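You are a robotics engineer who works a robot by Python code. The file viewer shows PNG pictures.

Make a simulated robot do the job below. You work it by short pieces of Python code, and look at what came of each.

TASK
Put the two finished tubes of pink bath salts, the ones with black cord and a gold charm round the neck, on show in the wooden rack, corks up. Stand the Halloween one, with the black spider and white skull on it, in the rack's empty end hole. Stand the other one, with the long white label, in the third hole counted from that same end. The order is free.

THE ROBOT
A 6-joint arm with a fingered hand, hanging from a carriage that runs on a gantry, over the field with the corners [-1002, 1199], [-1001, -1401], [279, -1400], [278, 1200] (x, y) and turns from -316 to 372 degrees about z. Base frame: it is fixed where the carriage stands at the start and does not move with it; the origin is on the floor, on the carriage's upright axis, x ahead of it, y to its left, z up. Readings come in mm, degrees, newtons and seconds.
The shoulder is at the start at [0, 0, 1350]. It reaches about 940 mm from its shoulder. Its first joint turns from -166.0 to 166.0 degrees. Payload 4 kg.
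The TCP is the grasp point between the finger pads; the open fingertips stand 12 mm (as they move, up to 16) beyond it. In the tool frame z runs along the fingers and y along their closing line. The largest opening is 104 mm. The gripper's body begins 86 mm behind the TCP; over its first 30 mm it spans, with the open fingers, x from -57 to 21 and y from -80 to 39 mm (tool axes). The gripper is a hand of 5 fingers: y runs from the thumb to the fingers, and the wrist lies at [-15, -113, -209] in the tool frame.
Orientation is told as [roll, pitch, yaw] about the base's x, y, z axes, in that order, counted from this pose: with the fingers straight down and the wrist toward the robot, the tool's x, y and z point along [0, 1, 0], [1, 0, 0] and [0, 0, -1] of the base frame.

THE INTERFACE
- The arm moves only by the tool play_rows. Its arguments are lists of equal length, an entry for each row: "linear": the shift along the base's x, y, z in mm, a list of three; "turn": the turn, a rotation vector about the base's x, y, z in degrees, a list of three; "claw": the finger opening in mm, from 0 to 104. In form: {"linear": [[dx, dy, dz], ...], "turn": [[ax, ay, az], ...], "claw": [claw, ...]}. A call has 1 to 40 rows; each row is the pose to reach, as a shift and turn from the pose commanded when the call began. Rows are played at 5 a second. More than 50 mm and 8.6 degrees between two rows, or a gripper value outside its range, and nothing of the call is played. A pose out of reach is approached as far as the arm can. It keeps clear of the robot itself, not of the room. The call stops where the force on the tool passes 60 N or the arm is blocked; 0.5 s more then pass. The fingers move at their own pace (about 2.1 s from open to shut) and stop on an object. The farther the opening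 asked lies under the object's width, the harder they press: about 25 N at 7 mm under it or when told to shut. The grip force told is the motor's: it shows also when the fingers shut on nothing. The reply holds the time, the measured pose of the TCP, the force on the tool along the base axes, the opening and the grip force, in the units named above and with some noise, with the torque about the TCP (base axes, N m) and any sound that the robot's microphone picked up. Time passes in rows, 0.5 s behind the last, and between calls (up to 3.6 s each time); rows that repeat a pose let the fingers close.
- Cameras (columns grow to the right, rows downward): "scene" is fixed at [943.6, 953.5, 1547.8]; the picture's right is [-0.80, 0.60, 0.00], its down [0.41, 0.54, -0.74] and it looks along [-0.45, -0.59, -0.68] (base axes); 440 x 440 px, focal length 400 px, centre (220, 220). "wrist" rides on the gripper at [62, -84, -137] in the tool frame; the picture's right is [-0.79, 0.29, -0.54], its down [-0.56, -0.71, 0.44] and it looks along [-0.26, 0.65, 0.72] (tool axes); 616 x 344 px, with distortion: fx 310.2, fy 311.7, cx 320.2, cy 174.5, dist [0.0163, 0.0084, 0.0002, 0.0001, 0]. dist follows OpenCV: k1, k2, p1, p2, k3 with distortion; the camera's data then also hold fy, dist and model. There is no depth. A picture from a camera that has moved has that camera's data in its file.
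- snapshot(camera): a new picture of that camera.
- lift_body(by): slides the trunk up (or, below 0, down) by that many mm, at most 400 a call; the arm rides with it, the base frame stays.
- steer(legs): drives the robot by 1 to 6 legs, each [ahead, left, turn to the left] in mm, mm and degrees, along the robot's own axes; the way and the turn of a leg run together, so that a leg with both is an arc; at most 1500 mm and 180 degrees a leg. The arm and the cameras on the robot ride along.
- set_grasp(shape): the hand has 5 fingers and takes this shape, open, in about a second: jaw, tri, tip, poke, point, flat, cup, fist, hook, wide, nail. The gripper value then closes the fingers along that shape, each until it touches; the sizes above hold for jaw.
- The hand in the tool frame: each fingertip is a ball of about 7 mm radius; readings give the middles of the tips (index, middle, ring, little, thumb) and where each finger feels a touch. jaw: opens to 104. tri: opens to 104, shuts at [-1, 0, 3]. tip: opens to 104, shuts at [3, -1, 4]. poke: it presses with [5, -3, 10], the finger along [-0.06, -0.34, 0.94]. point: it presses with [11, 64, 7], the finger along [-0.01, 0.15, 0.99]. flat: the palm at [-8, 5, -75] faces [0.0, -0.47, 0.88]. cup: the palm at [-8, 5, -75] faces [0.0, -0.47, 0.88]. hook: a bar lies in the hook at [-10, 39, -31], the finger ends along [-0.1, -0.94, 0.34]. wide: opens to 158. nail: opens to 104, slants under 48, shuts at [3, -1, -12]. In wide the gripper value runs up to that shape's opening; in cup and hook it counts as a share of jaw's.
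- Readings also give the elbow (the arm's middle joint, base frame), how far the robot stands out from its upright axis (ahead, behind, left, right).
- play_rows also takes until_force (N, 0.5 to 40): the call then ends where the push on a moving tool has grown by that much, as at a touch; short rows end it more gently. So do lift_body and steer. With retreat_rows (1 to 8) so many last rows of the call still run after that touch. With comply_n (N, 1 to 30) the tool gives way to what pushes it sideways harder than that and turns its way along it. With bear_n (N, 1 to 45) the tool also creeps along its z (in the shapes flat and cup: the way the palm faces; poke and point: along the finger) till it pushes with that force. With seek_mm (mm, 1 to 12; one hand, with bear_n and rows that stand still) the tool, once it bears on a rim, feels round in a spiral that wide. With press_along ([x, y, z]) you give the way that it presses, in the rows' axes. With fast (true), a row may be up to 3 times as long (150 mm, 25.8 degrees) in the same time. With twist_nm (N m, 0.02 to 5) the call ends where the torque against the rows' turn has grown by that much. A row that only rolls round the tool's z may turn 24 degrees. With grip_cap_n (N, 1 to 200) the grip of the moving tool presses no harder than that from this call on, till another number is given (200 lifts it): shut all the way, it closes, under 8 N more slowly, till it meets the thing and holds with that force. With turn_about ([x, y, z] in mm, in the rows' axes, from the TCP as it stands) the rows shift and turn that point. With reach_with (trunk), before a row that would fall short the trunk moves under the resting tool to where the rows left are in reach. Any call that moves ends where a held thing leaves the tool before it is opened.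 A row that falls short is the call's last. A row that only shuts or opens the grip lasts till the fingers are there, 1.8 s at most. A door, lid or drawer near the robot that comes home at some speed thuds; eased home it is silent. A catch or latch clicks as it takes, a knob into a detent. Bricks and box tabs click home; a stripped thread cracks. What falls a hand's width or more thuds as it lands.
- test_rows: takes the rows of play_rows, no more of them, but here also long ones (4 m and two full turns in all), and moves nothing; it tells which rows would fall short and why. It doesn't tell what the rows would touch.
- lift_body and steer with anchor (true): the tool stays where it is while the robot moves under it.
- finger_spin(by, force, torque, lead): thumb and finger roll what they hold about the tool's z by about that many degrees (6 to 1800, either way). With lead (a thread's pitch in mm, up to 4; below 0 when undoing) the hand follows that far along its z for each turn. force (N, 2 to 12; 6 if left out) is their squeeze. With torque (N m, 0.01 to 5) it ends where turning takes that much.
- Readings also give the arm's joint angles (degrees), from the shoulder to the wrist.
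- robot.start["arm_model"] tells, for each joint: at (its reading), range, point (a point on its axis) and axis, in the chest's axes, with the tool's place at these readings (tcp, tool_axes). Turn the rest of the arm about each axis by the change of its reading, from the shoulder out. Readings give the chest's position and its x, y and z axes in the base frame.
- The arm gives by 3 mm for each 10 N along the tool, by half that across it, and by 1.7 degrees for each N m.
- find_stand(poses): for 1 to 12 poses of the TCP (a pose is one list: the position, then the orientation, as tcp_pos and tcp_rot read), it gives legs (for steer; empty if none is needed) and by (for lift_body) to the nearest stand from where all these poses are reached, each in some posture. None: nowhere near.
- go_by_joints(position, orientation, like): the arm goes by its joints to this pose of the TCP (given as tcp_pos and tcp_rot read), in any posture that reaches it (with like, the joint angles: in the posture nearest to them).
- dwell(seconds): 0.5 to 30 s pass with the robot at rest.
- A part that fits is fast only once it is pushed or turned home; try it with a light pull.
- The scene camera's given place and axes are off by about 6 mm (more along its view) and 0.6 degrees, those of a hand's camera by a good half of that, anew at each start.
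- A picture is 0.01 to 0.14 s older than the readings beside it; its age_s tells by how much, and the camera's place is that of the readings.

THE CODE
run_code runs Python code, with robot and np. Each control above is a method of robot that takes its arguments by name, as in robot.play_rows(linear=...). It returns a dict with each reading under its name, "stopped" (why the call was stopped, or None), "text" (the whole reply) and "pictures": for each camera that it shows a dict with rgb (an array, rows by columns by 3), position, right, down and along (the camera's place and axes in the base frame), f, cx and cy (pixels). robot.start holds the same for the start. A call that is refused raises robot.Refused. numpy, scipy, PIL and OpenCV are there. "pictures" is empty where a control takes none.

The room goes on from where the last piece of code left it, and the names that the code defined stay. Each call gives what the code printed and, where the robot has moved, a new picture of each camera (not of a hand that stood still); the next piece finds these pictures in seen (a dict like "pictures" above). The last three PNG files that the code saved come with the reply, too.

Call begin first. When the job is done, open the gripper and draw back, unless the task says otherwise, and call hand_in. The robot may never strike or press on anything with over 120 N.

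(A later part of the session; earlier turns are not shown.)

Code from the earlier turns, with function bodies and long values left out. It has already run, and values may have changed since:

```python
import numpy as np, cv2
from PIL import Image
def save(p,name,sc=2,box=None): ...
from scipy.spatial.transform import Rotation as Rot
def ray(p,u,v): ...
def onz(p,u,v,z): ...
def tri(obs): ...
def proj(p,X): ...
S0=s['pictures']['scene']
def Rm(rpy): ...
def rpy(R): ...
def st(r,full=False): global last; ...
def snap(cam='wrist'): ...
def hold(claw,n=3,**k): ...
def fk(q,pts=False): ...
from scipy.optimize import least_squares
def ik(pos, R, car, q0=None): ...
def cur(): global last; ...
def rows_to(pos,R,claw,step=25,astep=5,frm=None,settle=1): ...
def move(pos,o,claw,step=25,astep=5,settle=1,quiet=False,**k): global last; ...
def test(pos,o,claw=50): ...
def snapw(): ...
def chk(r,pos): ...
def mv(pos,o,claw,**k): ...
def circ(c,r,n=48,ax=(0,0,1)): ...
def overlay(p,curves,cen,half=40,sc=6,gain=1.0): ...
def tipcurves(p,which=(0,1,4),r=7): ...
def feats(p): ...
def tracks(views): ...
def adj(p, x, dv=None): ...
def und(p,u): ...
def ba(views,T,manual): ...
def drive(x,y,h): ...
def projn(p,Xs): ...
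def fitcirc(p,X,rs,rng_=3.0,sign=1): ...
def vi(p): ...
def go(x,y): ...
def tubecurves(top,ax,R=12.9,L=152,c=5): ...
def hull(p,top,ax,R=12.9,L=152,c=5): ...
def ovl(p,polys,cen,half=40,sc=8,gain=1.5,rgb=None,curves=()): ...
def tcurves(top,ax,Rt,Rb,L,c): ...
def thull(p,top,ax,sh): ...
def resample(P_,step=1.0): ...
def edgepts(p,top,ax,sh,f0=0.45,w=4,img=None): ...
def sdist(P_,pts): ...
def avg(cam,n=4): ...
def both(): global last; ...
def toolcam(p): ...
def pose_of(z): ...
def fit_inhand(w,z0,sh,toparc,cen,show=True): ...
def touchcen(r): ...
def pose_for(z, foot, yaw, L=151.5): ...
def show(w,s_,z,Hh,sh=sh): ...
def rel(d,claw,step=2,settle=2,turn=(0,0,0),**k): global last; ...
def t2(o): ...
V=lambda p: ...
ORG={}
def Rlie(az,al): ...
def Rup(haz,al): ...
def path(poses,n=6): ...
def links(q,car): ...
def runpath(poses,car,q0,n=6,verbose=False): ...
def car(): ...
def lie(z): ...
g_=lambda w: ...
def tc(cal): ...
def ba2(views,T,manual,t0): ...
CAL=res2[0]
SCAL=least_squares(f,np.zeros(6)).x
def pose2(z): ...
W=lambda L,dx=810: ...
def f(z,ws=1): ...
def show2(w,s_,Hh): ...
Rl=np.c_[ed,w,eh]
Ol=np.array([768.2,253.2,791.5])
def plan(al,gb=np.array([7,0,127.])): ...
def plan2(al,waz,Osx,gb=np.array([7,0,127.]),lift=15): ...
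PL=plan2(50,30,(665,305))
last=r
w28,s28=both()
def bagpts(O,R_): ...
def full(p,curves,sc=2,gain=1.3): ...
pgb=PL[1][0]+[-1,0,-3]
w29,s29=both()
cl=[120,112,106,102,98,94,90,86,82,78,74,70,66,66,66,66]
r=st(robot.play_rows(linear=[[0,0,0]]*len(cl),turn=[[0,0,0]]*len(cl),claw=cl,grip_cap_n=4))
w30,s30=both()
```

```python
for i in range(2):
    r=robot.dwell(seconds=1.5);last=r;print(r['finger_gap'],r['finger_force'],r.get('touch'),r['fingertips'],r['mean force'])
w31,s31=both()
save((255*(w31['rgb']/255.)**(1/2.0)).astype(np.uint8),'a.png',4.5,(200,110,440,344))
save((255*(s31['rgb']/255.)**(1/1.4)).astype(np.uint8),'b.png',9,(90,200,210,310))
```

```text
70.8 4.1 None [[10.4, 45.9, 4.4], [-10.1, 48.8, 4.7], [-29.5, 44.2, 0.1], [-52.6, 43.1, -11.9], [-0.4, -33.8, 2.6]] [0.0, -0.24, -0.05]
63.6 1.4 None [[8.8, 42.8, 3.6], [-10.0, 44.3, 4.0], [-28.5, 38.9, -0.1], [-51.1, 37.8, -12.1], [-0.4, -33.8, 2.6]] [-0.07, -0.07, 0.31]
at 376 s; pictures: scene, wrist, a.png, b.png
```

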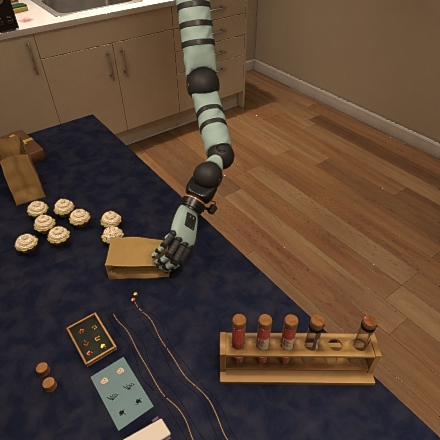

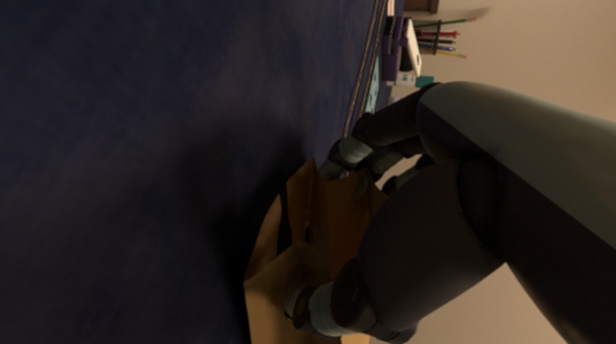

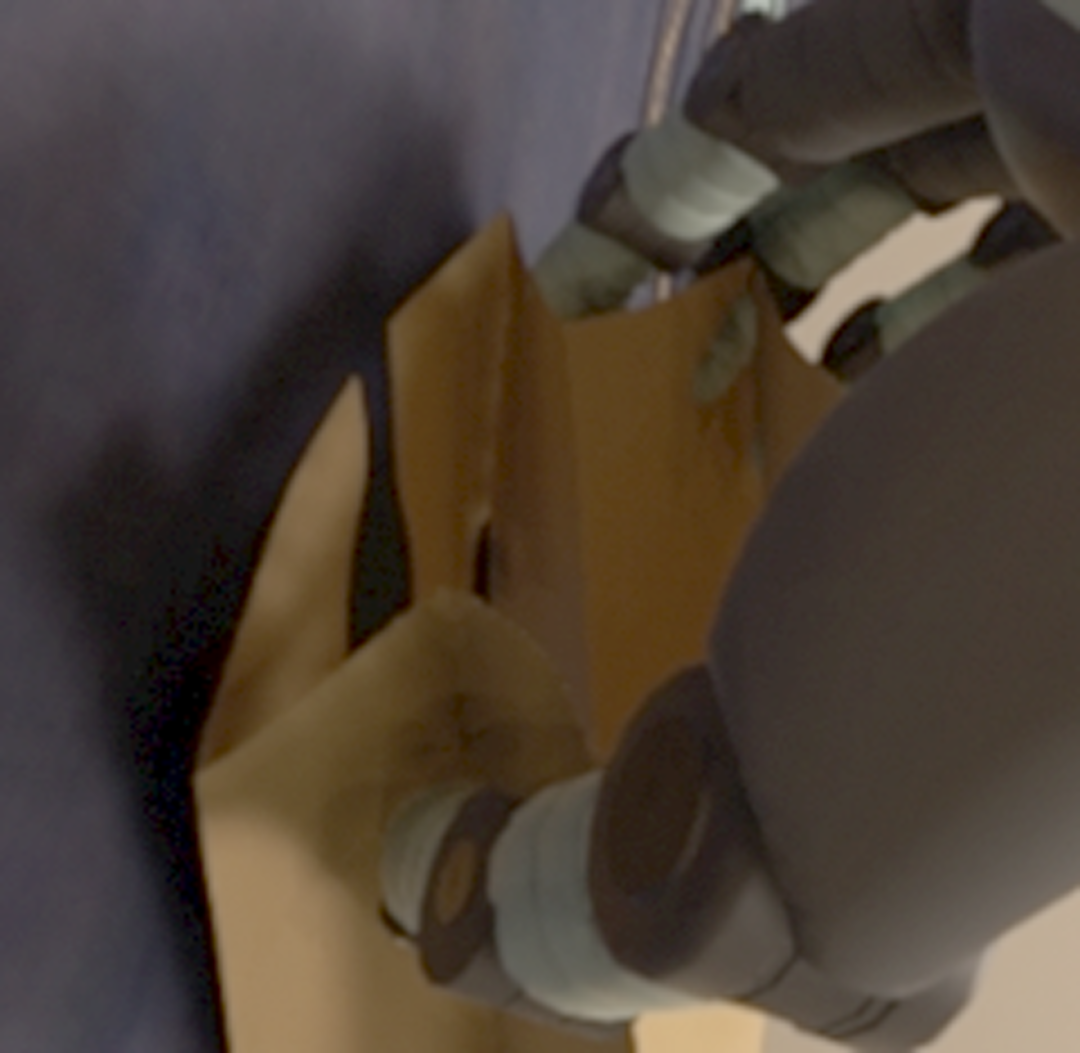

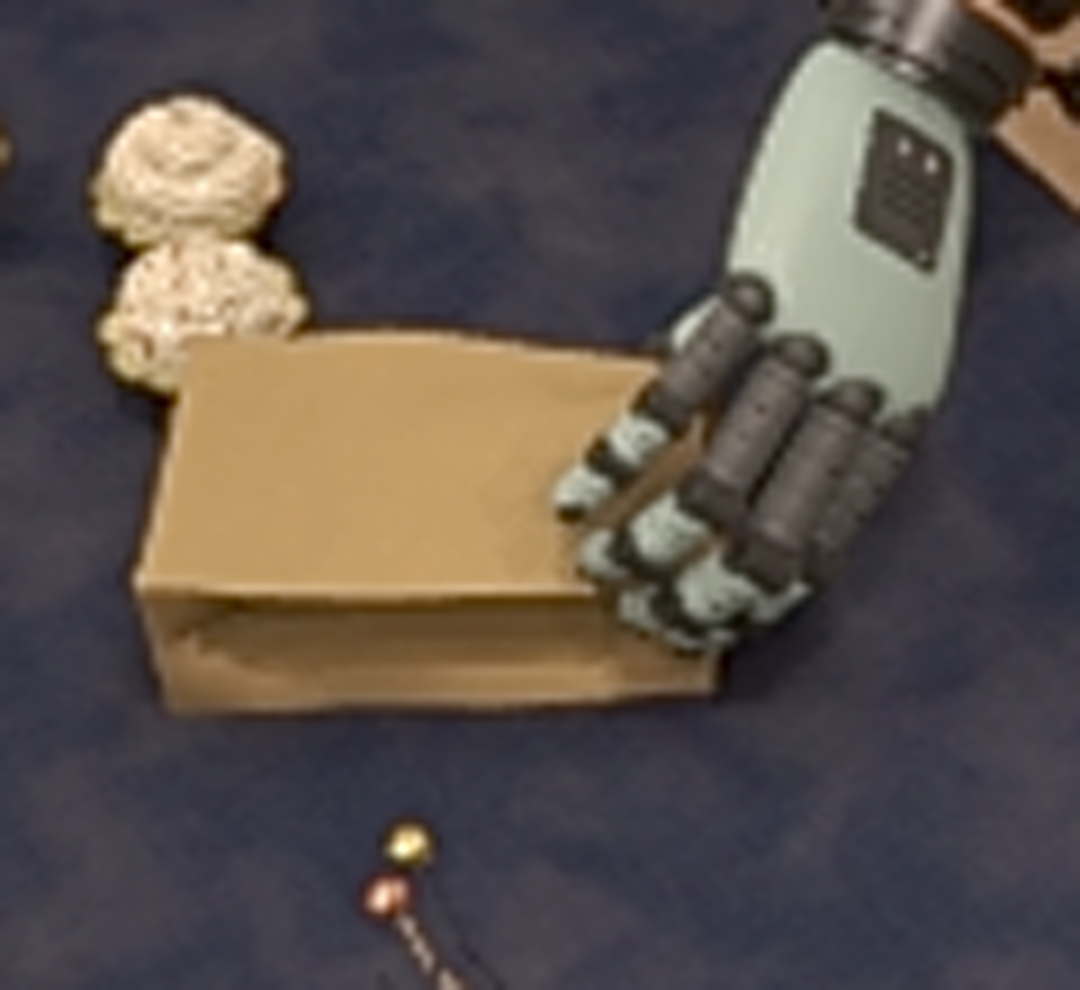

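```python
SC=adj(s31,SCAL)
for n,(a,b,z) in dict(bbf=(135,585,821),bbn=(187,343,821),bff=(168,715,762),tff=(715,695,762)).items(): print(n,onz(SC,90+a/9,200+b/9,z))
G=66
r=rel([-5,2,20],G,step=3)
w32,s32=both();print(last['finger_gap'],last['finger_force'],last['fingertips'])
save((255*(w32['rgb']/255.)**(1/2.0)).astype(np.uint8),'a.png',4.5,(200,110,440,344))
save((255*(s32['rgb']/255.)**(1/1.4)).astype(np.uint8),'b.png',9,(90,200,210,310))
```

```text
bbf [788.9 268.4 821. ]
bbn [736.6 190.6 821. ]
bff [788.8 263.9 762. ]
tff [661.1 350.3 762. ]
None [643.3, 303.2, 808.1] [-50.5, -0.1, 68.2] F [0.0, 0.0, 0.0] [0.03, 0.17, 0.03] T [-0.02, 0.01, -0.03] 63.6 0.5 None
63.6 1.2 [[8.8, 42.8, 3.6], [-10.0, 44.3, 4.0], [-29.0, 37.8, 0.1], [-51.1, 37.8, -12.1], [-0.4, -33.8, 2.6]]
at 378 s; pictures: scene, wrist, a.png, b.png
```

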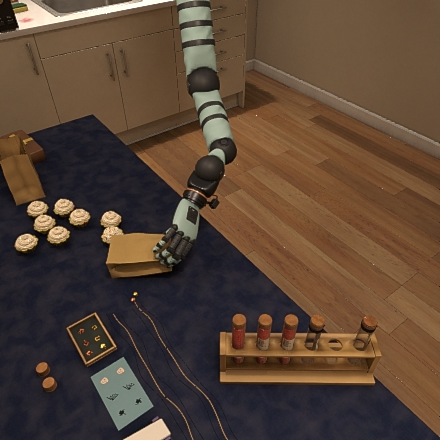

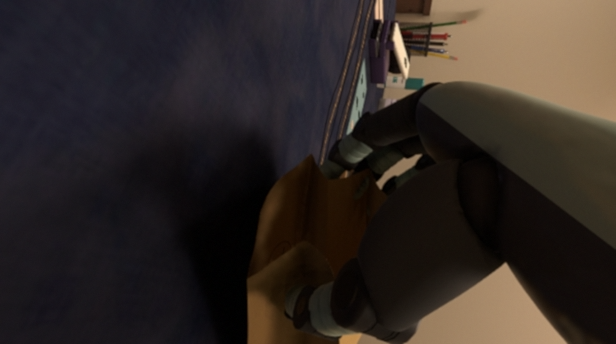

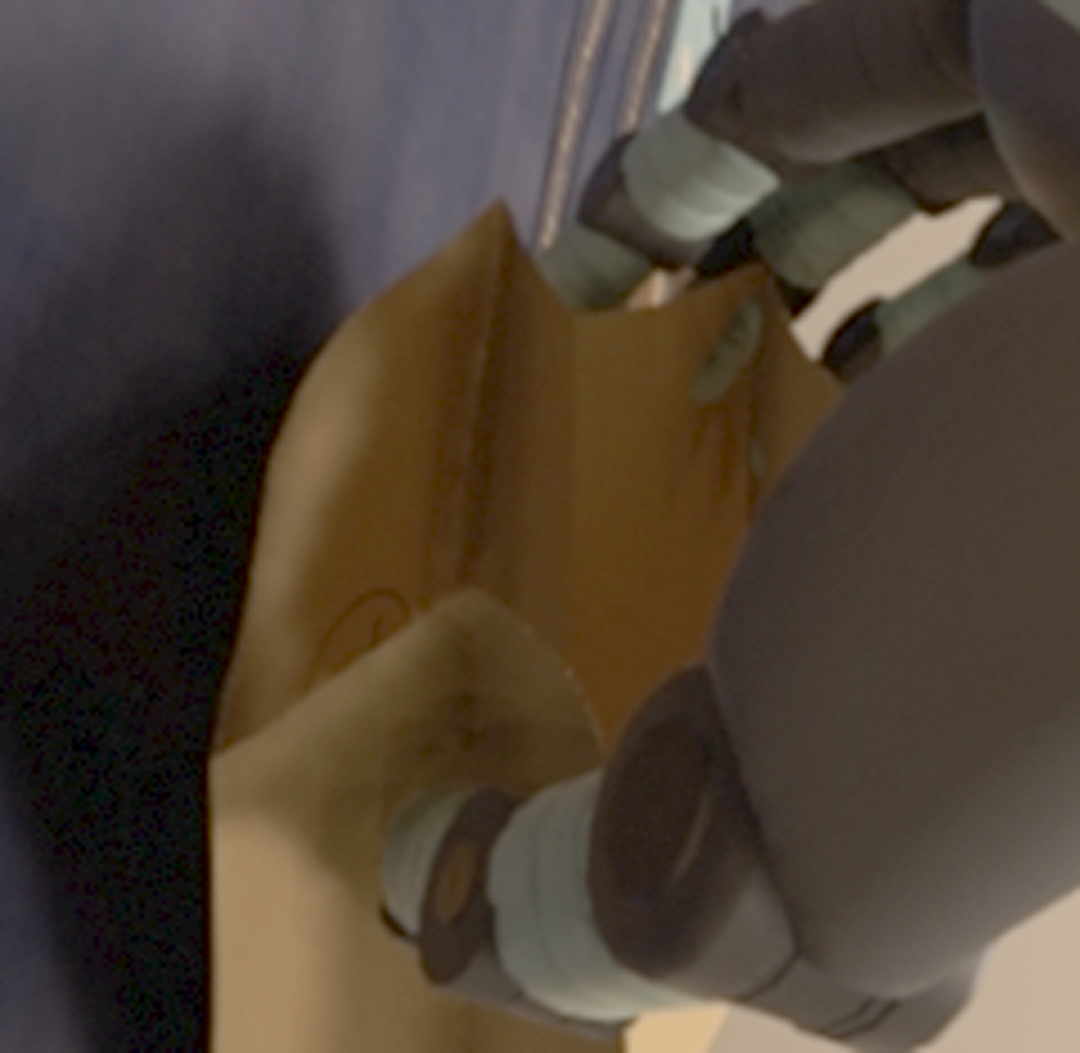

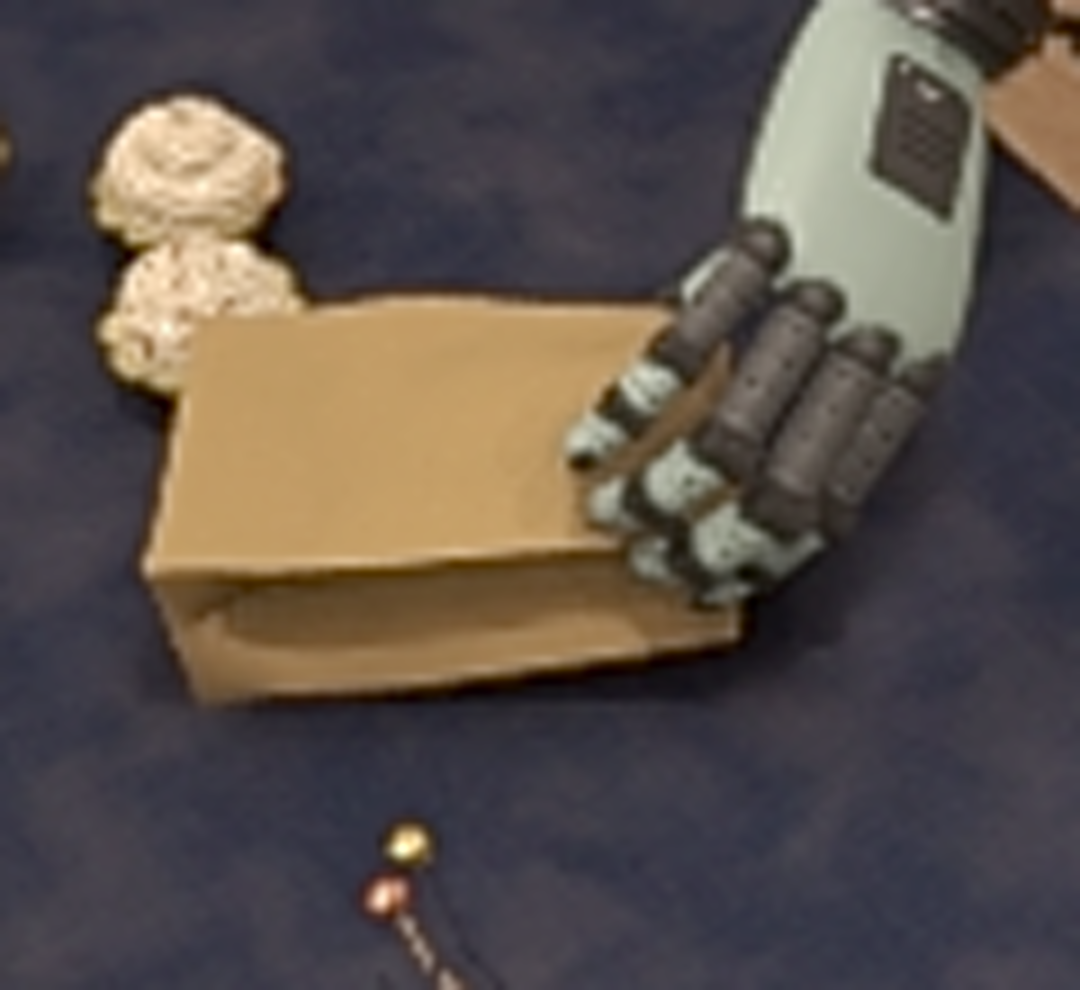

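```python
wv=np.array([np.cos(np.radians(56)),np.sin(np.radians(56)),0]);Rb0=Rm(last['tcp_rot'])
def Rb(a,yaw=0): return Rot.from_euler('z',yaw,degrees=True).as_matrix()@Rot.from_rotvec(wv*a,degrees=True).as_matrix()@Rb0
ps=[(last['tcp_pos'],Rb0),((660,310,880),Rb(35)),((700,300,915),Rb(60,-8)),((700,300,915),Rb(80,-15))]
print(np.round(runpath(ps,car(),last['joint angles'],3,True),0))
mv(*ps[1],G,step=6,astep=2.5)
w33,s33=both();print(last['finger_gap'],last['finger_force'])
save((255*(w33['rgb']/255.)**(1/2.0)).astype(np.uint8),'a.png',2)
save((255*(s33['rgb']/255.)**(1/1.4)).astype(np.uint8),'b.png',7,(80,170,220,310))
```

```text
[643.4 303.2 807.8] [-23.6  18.2   0.   59.5  40.7 -21.4 -54.2] 0.0 [ 301.4    5.7 1054.1] [390.7 220.1 964.8]
[648.9 305.5 831.9] [-17.7  15.5   0.   72.5  31.5 -34.6 -50.1] 0.0 [ 307.7  -15.5 1047.3] [ 424.2  199.4 1000.8]
[654.5 307.7 855.9] [-10.6  14.9   0.   80.4  18.  -45.8 -39.8] 0.0 [ 319.8  -27.4 1045.9] [ 464.2  174.6 1031. ]
[660. 310. 880.] [ -2.1  16.1   0.   84.2  -2.9 -53.7 -21.6] 0.0 [ 340.2  -34.7 1048.8] [ 513.3  143.9 1055.7]
[673.3 306.7 891.7] [  4.2  18.3   0.   83.1 -17.6 -54.6  -6. ] 0.0 [ 361.   -37.5 1054.5] [ 552.6  120.8 1066.3]
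[686.7 303.3 903.3] [  9.9  21.2   0.   80.5 -31.  -53.4   8.9] 0.0 [ 384.7  -40.  1062.8] [ 591.    98.5 1075.9]
[700. 300. 915.] [ 14.7  24.5   0.   76.6 -41.7 -50.4  21.7] 0.0 [ 408.9  -42.8 1073.2] [ 626.1   78.1 1083.7]
[700. 300. 915.] [ 16.9  24.9   0.   74.3 -45.6 -46.1  28.5] 0.0 [ 414.2  -48.3 1074.5] [ 636.    64.4 1077. ]
[700. 300. 915.] [ 18.8  25.2   0.   72.  -48.3 -41.6  34.4] 0.0 [ 418.2  -53.5 1075.3] [ 643.6   51.7 1068.5]
[700. 300. 915.] [ 20.5  25.3   0.   69.4 -50.3 -36.8  39.5] 0.0 [ 421.2  -58.4 1075.7] [ 649.1   39.9 1058.5]
[   0.   50.  -55.   59.   84. 1046.   54.]
{'stopped': None, 'tcp_pos': [659.9, 307.9, 881.2], 'tcp_rot': [-15.9, -7.0, 65.9], 'contact_force': [0.0, 0.3, -0.3], 'finger_gap': 63.6, 'finger_force': 0.5, 'joint angles': [-2.2, 15.6, 0.0, 85.0, -2.7, -54.2, -21.4], 'robot x, y, heading': [242.6, -135.3, 43.8], 'elbow': [341.7, -38.0, 1050.2]}
63.6 1.4
at 382 s; pictures: scene, wrist, a.png, b.png
```

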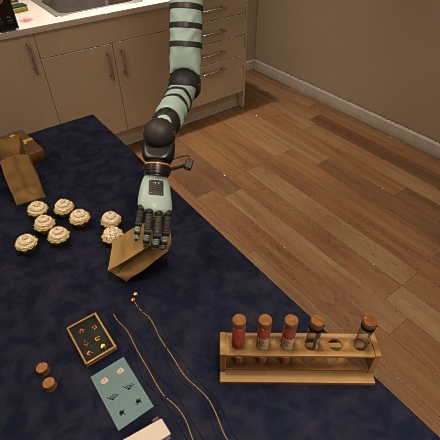

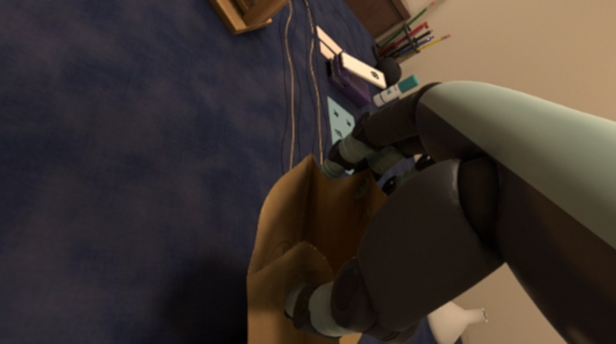

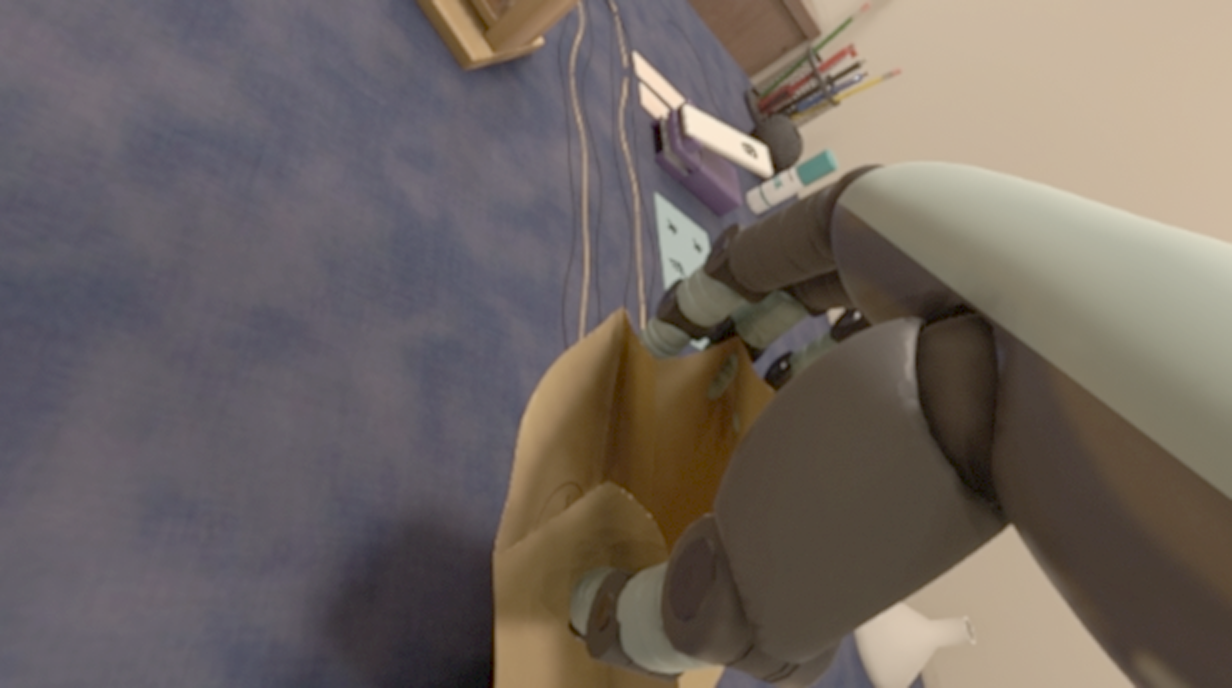

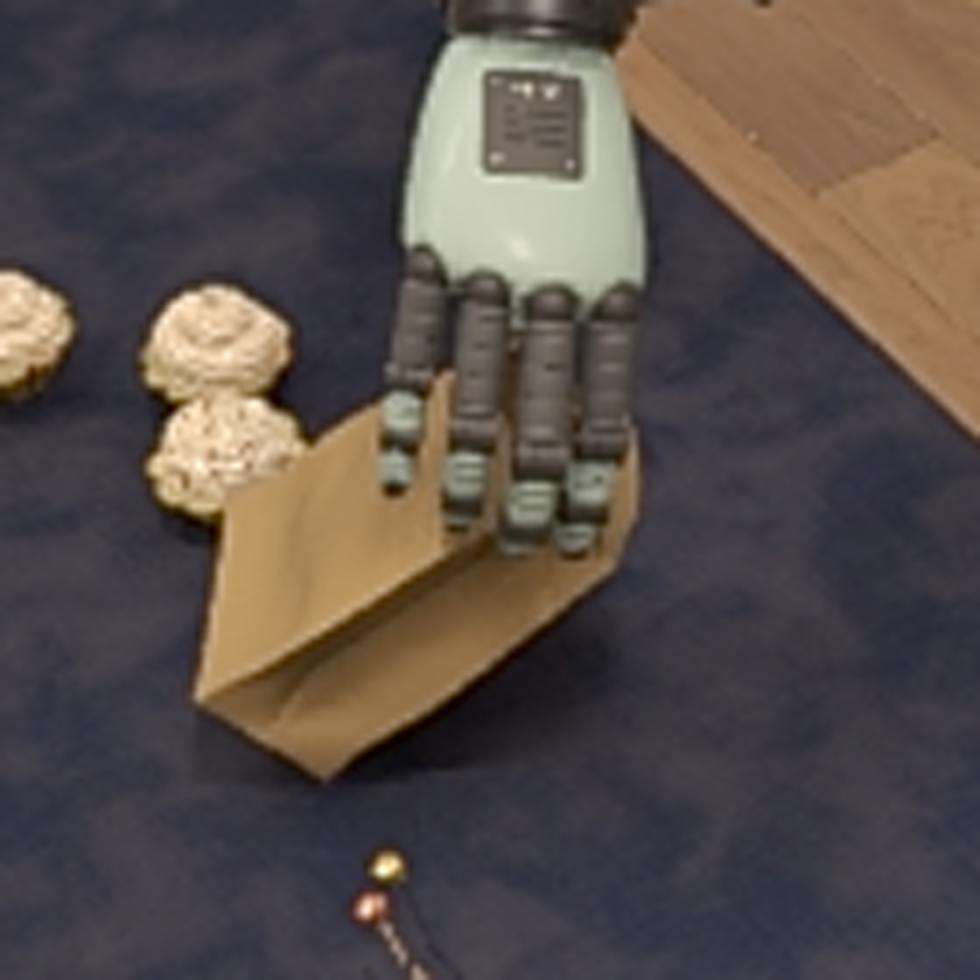

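```python
mv((690,300,912),Rb(60,-5),G,step=6,astep=2.5)
mv((715,292,915),Rb(86,-8),G,step=6,astep=2.5)
w34,s34=both();print(last['finger_gap'],last['finger_force'])
save((255*(w34['rgb']/255.)**(1/2.0)).astype(np.uint8),'a.png',2)
save((255*(s34['rgb']/255.)**(1/1.4)).astype(np.uint8),'b.png',8,(70,190,190,310))
```

```text
{'stopped': None, 'tcp_pos': [689.1, 300.6, 911.6], 'tcp_rot': [9.1, -10.6, 57.3], 'contact_force': [-0.6, -0.3, 0.2], 'finger_gap': 63.6, 'finger_force': 0.2, 'joint angles': [15.0, 23.9, 0.0, 77.0, -45.6, -49.8, 22.4], 'robot x, y, heading': [242.6, -135.3, 43.8], 'elbow': [411.8, -46.6, 1072.3]}
{'stopped': None, 'tcp_pos': [716.4, 291.8, 915.4], 'tcp_rot': [35.1, -12.0, 48.4], 'contact_force': [0.4, -0.9, -0.1], 'finger_gap': 63.6, 'finger_force': 0.7, 'joint angles': [25.1, 33.8, 0.0, 52.2, -60.0, -29.1, 37.0], 'robot x, y, heading': [242.6, -135.3, 43.8], 'elbow': [473.7, -61.8, 1107.6]}
63.6 0.5
at 388 s; pictures: scene, wrist, a.png, b.png
```

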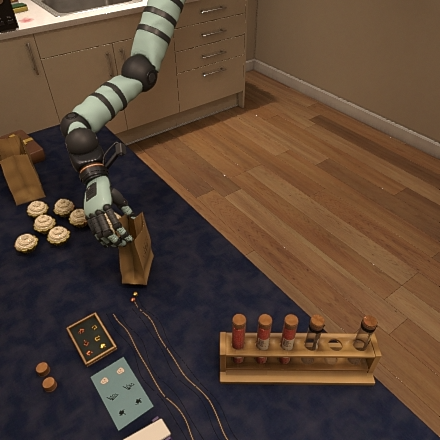

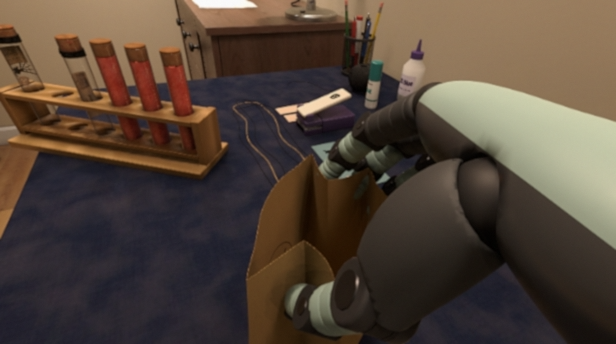

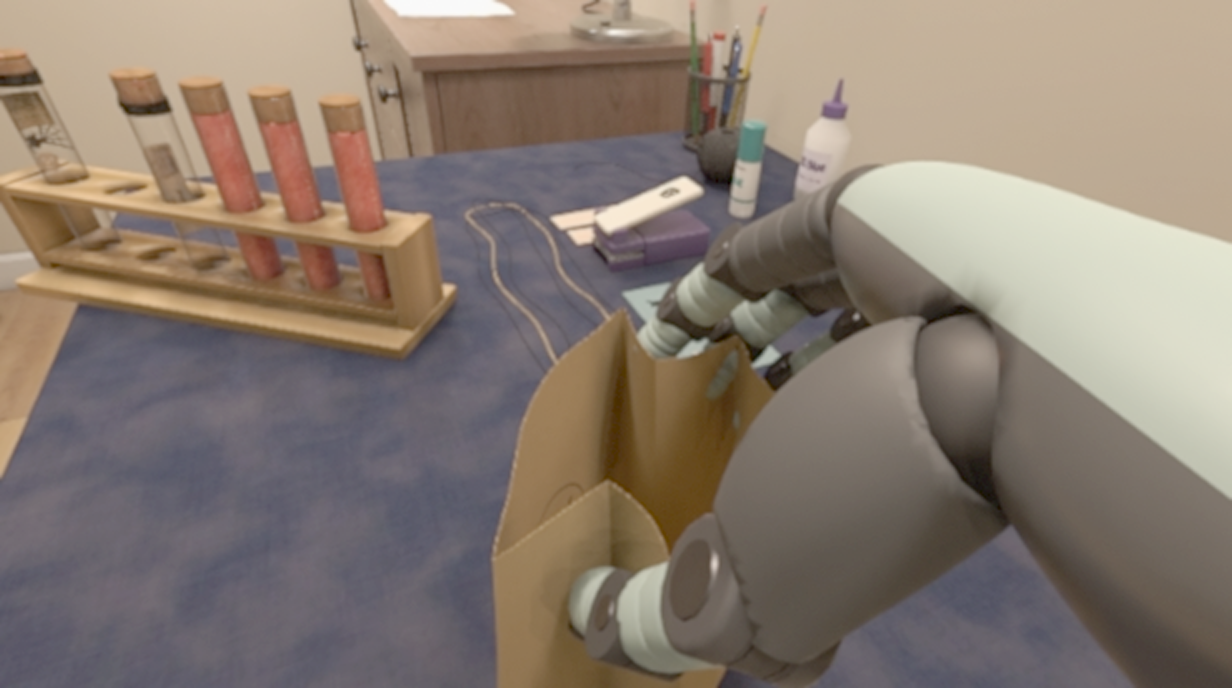

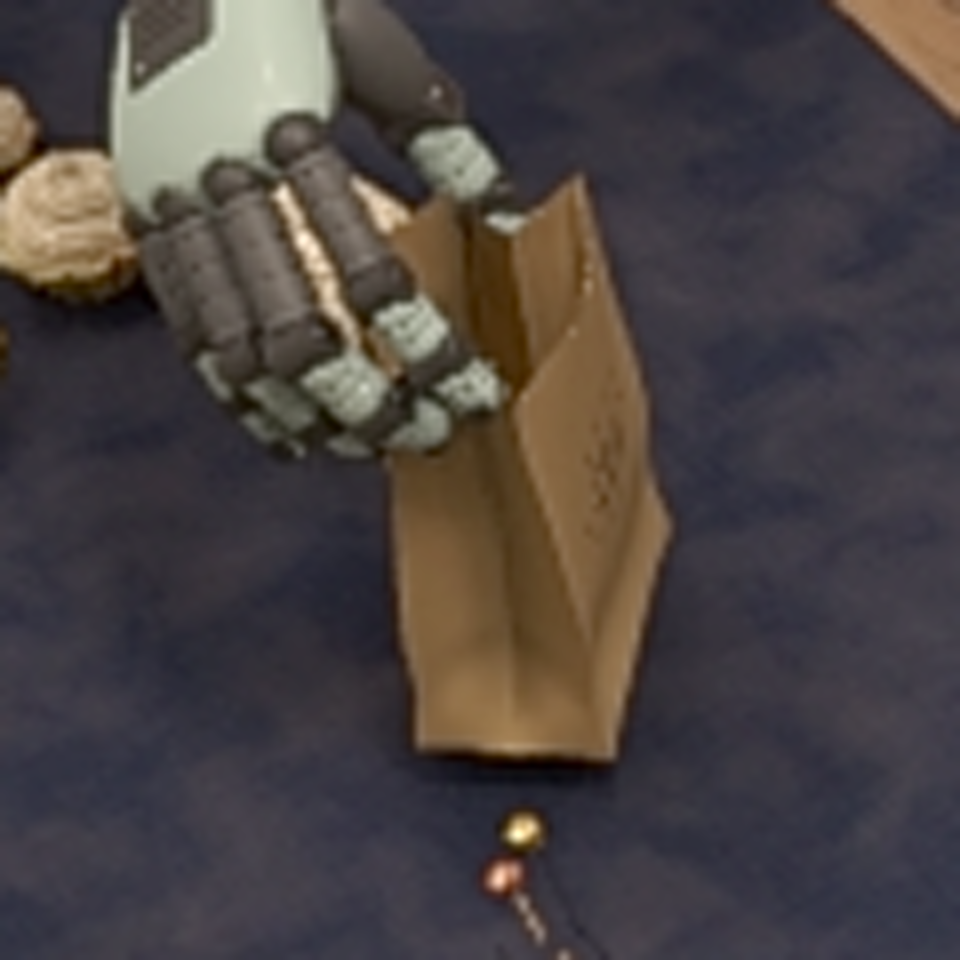

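```python
SC=adj(s34,SCAL);WC=adj(w34,CAL);sp=lambda a,b:(70+a/8,190+b/8)
tff,e1=tri([(SC,*sp(516,402)),(WC,311,155)]);tfn,e2=tri([(SC,*sp(581,173)),(WC,247,278)]);print(tff,e1,tfn,e2)
def fitbag(SC,obs,tops,x0):
    def f(x):
        R_=Rot.from_euler('xyz',x[3:],degrees=True).as_matrix()
        r=[(proj(SC,x[:3]+R_@np.array(p))-u)/.5 for p,u in obs]
        r+=[[(np.linalg.norm(x[:3]+R_@np.array(p)-t)-151)/1.5] for p,t in tops]
        r+=[x[3:5]/20]
        return np.concatenate(r)
    o=least_squares(f,x0);return o.x,o.fun
bbf,bff,bfn=(29.5,48.5,0),(-29.5,48.5,0),(-29.5,-48.5,0)
xb,fu=fitbag(SC,[(bbf,sp(415,752)),(bff,sp(614,760)),(bfn,sp(672,525))],[(bff,tff),(bfn,tfn)],[715,292,790,0,0,-42.]);print(xb,fu)
SC0=adj(S0,SCAL)
x0b,fu=fitbag(SC0,[(bbf,(463/5,170+589/5)),(bff,(584/5,170+581/5)),(bfn,(601/5,170+436/5))],[(bff,ORG['topfront_far']-[0,0,5]),(bfn,ORG['topfront_near']-[0,0,5])],[783,240,762,0,0,-31.]);print('orig',x0b,fu)
Rbag=Rot.from_euler('xyz',xb[3:],degrees=True).as_matrix()
for yaw in (-31,-38):
    Rd=Rot.from_euler('z',yaw,degrees=True).as_matrix()@Rbag.T
    Rh=Rd@Rm(last['tcp_rot']);ph=np.array([783,240,762+15])+Rd@(np.array(last['tcp_pos'])-xb[:3]);print(yaw,ph,rpy(Rh))
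    for c in [(277,-135,44,1400),(277,-135,44,1330),(277,-135,44,1280),(277,-80,44,1330),(277,-180,44,1280)]:
        print(c,*ik(ph,Rh,c,last['joint angles']),ik(ph-[0,0,15],Rh,c,last['joint angles'])[:2])
```

```text
[731.2 344.8 932.4] [0.4, 0.4] [670.3 270.8 933.5] [0.4, 0.4]
[717.8 296.9 782.3  -0.8   0.2 -40.9] [ 1.3 -0.4 -1.   0.2 -0.4  0.3 -0.  -0.1 -0.   0. ]
orig [781.8 238.9 762.    0.4   0.6 -31.5] [ 0.3 -0.1 -0.3 -0.7  0.   0.9  0.6 -0.7  0.   0. ]
-31 [780.9 233.5 909.9] [ 34.9 -12.8  58.3]
(277, -135, 44, 1400) [ 33.2  54.1   0.    8.1 -65.  -21.8  10.1] 4.7 [ 597.6  -73.6 1209.9] (array([ 32.9,  52.8,   0. ,   8.4, -63.3, -21.1,   8.7]), 9.0)
(277, -135, 44, 1330) [ 33.8  47.5   0.   37.5 -77.3 -29.4  34.6] 0.0 [ 574.8  -81.7 1103.8] (array([ 33.8,  48. ,   0. ,  33.2, -75.2, -28.5,  30.4]), 0.0)
(277, -135, 44, 1280) [ 34.   47.9   0.   47.7 -83.6 -31.1  46.8] 0.0 [ 576.5  -82.1 1055.9] (array([ 33.9,  47.6,   0. ,  45.1, -81.8, -30.8,  43.3]), 0.0)
(277, -80, 44, 1330) [ 39.6  45.8   0.   41.  -84.  -30.   36.5] 0.9 [ 571.7  -57.4 1094.7] (array([ 39.6,  45.9,   0. ,  37.5, -82.1, -29.7,  32.7]), 0.0)
(277, -180, 44, 1280) [ 29.4  50.1   0.   42.9 -77.4 -31.   43.6] 0.0 [ 579.4 -101.4 1067.6] (array([ 29.4,  49.9,   0. ,  40. , -75.6, -30.3,  40.1]), 0.0)
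-38 [780.1 233.8 909.9] [ 34.9 -12.8  51.3]
(277, -135, 44, 1400) [ 33.1  41.    0.   36.4 -66.1 -25.9  26.9] 0.0 [ 546.9  -83.2 1140.8] (array([ 33. ,  42.4,   0. ,  30.2, -64. , -23.8,  22.2]), 0.0)
(277, -135, 44, 1330) [ 33.6  39.7   0.   53.9 -74.9 -31.3  44.2] 0.0 [ 541.4  -86.3 1064.7] (array([ 33.5,  39.5,   0. ,  51. , -73.1, -30.5,  40.8]), 0.0)
(277, -135, 44, 1280) [ 33.7  41.4   0.   61.5 -80.8 -33.3  55. ] 0.0 [ 549.1  -85.8 1022.7] (array([ 33.7,  40.7,   0. ,  59.5, -79.1, -32.8,  51.8]), 0.0)
(277, -80, 44, 1330) [ 39.7  38.3   0.   56.7 -81.9 -31.2  46. ] 0.0 [ 538.8  -60.2 1058.4] (array([ 39.6,  38.1,   0. ,  53.9, -80.1, -30.7,  42.5]), 0.0)
(277, -180, 44, 1280) [ 28.9  43.1   0.   57.7 -74.6 -33.8  52.2] 0.0 [ 551.3 -106.2 1031. ] (array([ 28.9,  42.5,   0. ,  55.6, -72.8, -33. ,  49.2]), 0.0)
at 388 s; pictures: none, as the robot has not moved
```

```python
tcp34=np.array(last['tcp_pos']);R34=Rm(last['tcp_rot'])
cx,cy,ch=last['robot x, y, heading'];d=Rot.from_euler('z',-ch,degrees=True).apply([270-cx,-160-cy,0])
st(robot.steer(legs=[[float(d[0]),float(d[1]),0]],anchor=True))
st(robot.lift_body(by=-60,anchor=True))
Rd=Rot.from_euler('z',-32.5,degrees=True).as_matrix()@Rbag.T
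Rh=Rd@R34;ph=np.array([782,239,762+10])+Rd@(tcp34-xb[:3])
print(car(),ik(ph,Rh,car(),last['joint angles']),ik(ph-[0,0,12],Rh,car(),last['joint angles']))
t=test(ph,Rh,G);print(t)
if t.startswith('every'):
    mv(ph,Rh,G,step=5,astep=1.5)
    w35,s35=both()
    a=overlay(adj(s35,SCAL),bagpts(np.array([782,239,762.]),Rot.from_euler('z',-31.5,degrees=True).as_matrix()),(100,245),60,8,1.4)
    Image.fromarray(a).save('a.png')
```

```text
{'stopped': None, 'tcp_pos': [713.6, 291.8, 913.8], 'tcp_rot': [35.1, -12.0, 48.4], 'contact_force': [0.6, 0.6, -1.0], 'finger_gap': 63.6, 'finger_force': 0.3, 'joint angles': [21.2, 30.2, 0.0, 58.6, -57.5, -30.4, 39.8], 'robot x, y, heading': [274.5, -159.1, 44.0], 'elbow': [477.6, -76.0, 1090.8]}
{'stopped': None, 'tcp_pos': [713.9, 291.5, 913.9], 'tcp_rot': [35.0, -12.0, 48.5], 'contact_force': [0.0, 0.2, 0.0], 'finger_gap': 63.6, 'finger_force': 0.4, 'joint angles': [21.8, 31.1, 0.0, 69.2, -64.7, -36.0, 51.9], 'robot x, y, heading': [274.6, -159.1, 44.0], 'elbow': [483.9, -76.2, 1034.4]}
(274.6, -159.1, 44.0, 1338.6) (array([ 31.3,  47.6,   0. ,  34.6, -71.9, -28.2,  31.6]), 0.0, array([ 570. ,  -92.8, 1112.6])) (array([ 31.3,  48.2,   0. ,  30.6, -70.2, -27.1,  28.1]), 0.0, array([ 572.5,  -91.8, 1116.2]))
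every row is in reach
fingertips at the last pose, as now bent (base frame): [[795.0, 273.0, 916.0], [810.0, 267.0, 906.0], [823.0, 254.0, 897.0], [844.0, 241.0, 895.0], [761.0, 207.0, 895.0]]
{'stopped': None, 'tcp_pos': [778.3, 233.3, 905.5], 'tcp_rot': [35.0, -12.6, 56.5], 'contact_force': [0.2, 0.9, -0.4], 'finger_gap': 63.6, 'finger_force': 0.7, 'joint angles': [30.9, 47.6, 0.0, 34.5, -71.5, -28.3, 31.9], 'robot x, y, heading': [274.5, -159.1, 44.0], 'elbow': [569.9, -92.2, 1115.1]}
at 396 s; pictures: scene, wrist, a.png
```

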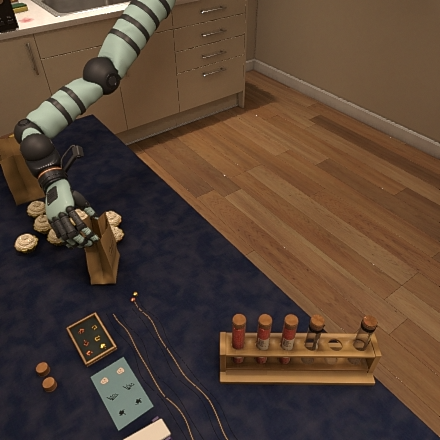

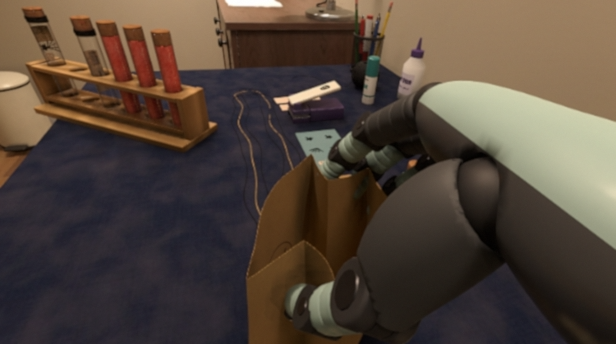

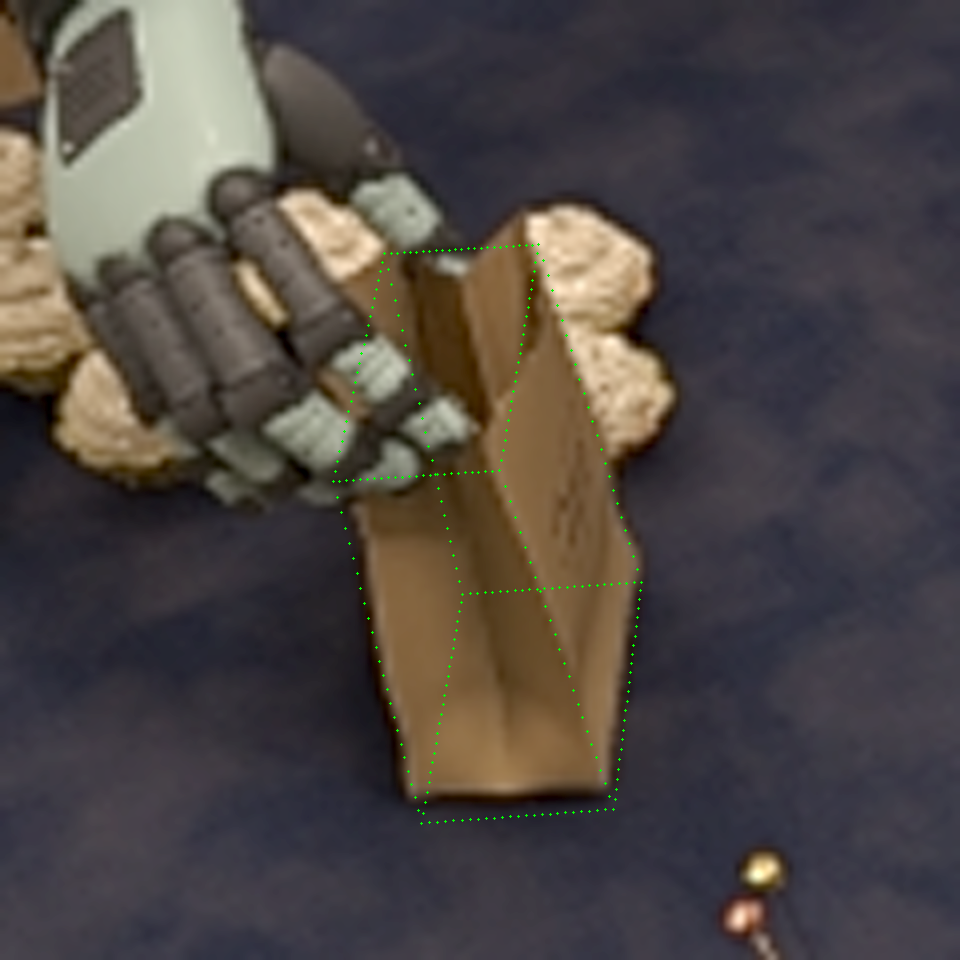

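```python
fr=[]
for dz in (-8,-3,-2):
    r=rel([0,0,dz],G,step=1,until_force=1.5)
    w_,s_=both();print(last['mean force'])
    fr.append(overlay(adj(s_,SCAL),bagpts(np.array([782,239,762.]),Rot.from_euler('z',-31.5,degrees=True).as_matrix())[:4],(103,265),30,10,1.4))
    if r['stopped']:break
fr.append(overlay(SC0,bagpts(np.array([782,239,762.]),Rot.from_euler('z',-31.5,degrees=True).as_matrix())[:4],(103,265),30,10,1.4))
Image.fromarray(np.hstack(fr)).save('a.png')
```

```text
None [779.6, 233.8, 898.1] [35.0, -12.5, 56.5] F [0.6, -1.0, 0.3] [0.31, -0.15, -0.29] T [0.02, 0.01, 0.0] 63.6 0.1 None
[-0.29, -0.17, 0.21]
None [780.6, 232.6, 894.6] [35.0, -12.5, 56.5] F [-0.4, 0.2, 0.1] [-0.26, -0.02, -0.17] T [0.0, 0.01, 0.02] 63.6 0.5 None
[-0.11, 0.08, -0.08]
None [780.9, 232.8, 892.2] [35.0, -12.5, 56.5] F [0.0, 0.3, -0.7] [0.11, -0.15, -0.43] T [0.0, -0.02, 0.0] 63.6 1.0 None
[-0.12, -0.34, 0.13]
at 402 s; pictures: scene, wrist
```

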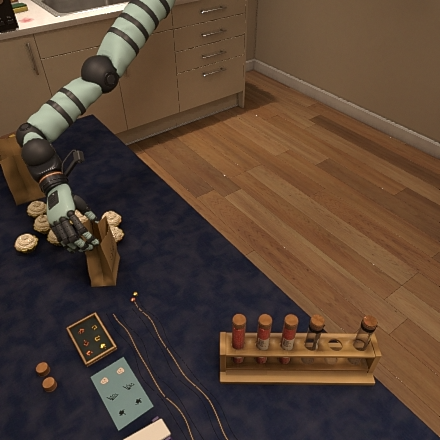

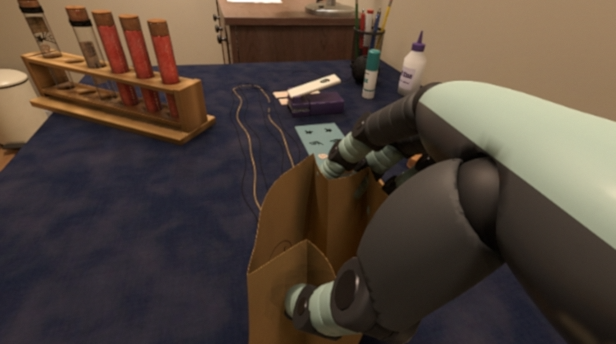

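View /workdir/runs/start0/a.png

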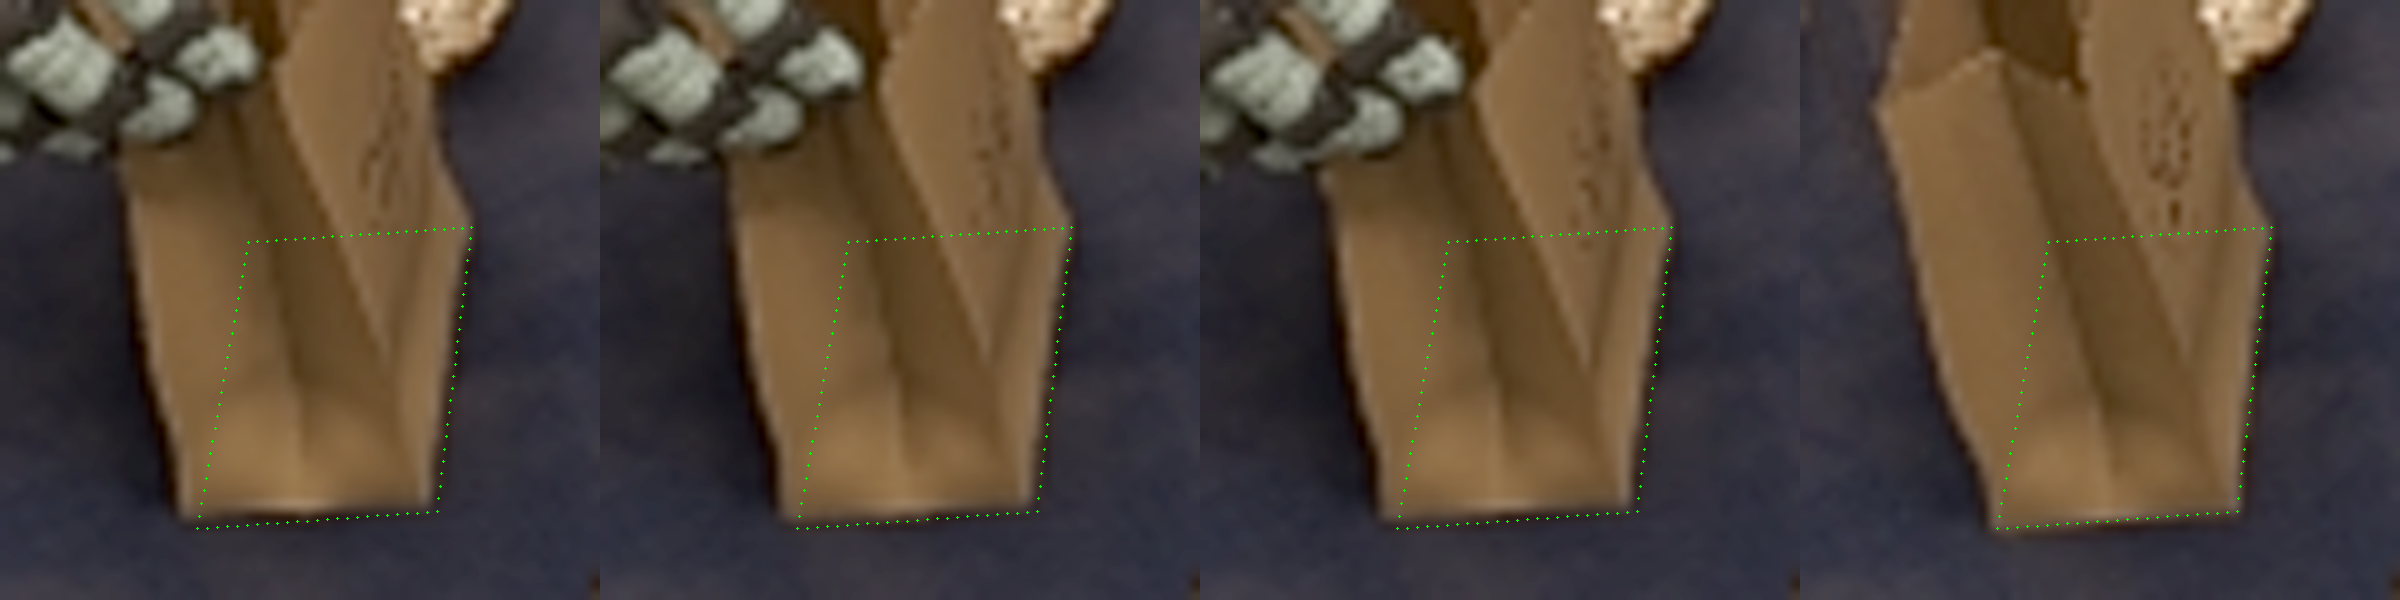

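```python
r=rel([0,0,1.5],G,step=1)
fr=[]
for cl in ([70,70,74,74,78,78,82,82,86,86],[90,90,94,94,98,98,102,102,106,106]):
    r=robot.play_rows(linear=[[0,0,0]]*len(cl),turn=[[0,0,0]]*len(cl),claw=cl);last=r
    w_,s_=both();print(last['finger_gap'],last['finger_force'],last['fingertips'])
    fr.append(overlay(adj(s_,SCAL),bagpts(np.array([782,239,762.]),Rot.from_euler('z',-31.5,degrees=True).as_matrix()),(95,245),50,8,1.4))
Image.fromarray(np.hstack(fr)).save('rel.png')
```

```text
None [779.7, 232.8, 894.1] [34.9, -12.5, 56.6] F [0.2, -0.4, -0.3] [0.16, 0.0, 0.06] T [0.01, -0.03, 0.01] 63.6 0.4 None
85.2 0.0 [[10.2, 50.2, 4.3], [-10.1, 49.9, 4.7], [-30.6, 50.0, -0.1], [-53.8, 45.0, -12.9], [-1.2, -51.1, 2.9]]
105.6 0.0 [[11.1, 59.3, 2.9], [-9.8, 60.6, 2.7], [-30.7, 59.7, 0.2], [-55.3, 55.8, -19.3], [0.1, -59.4, 0.9]]
at 410 s; pictures: scene, wrist, rel.png
```

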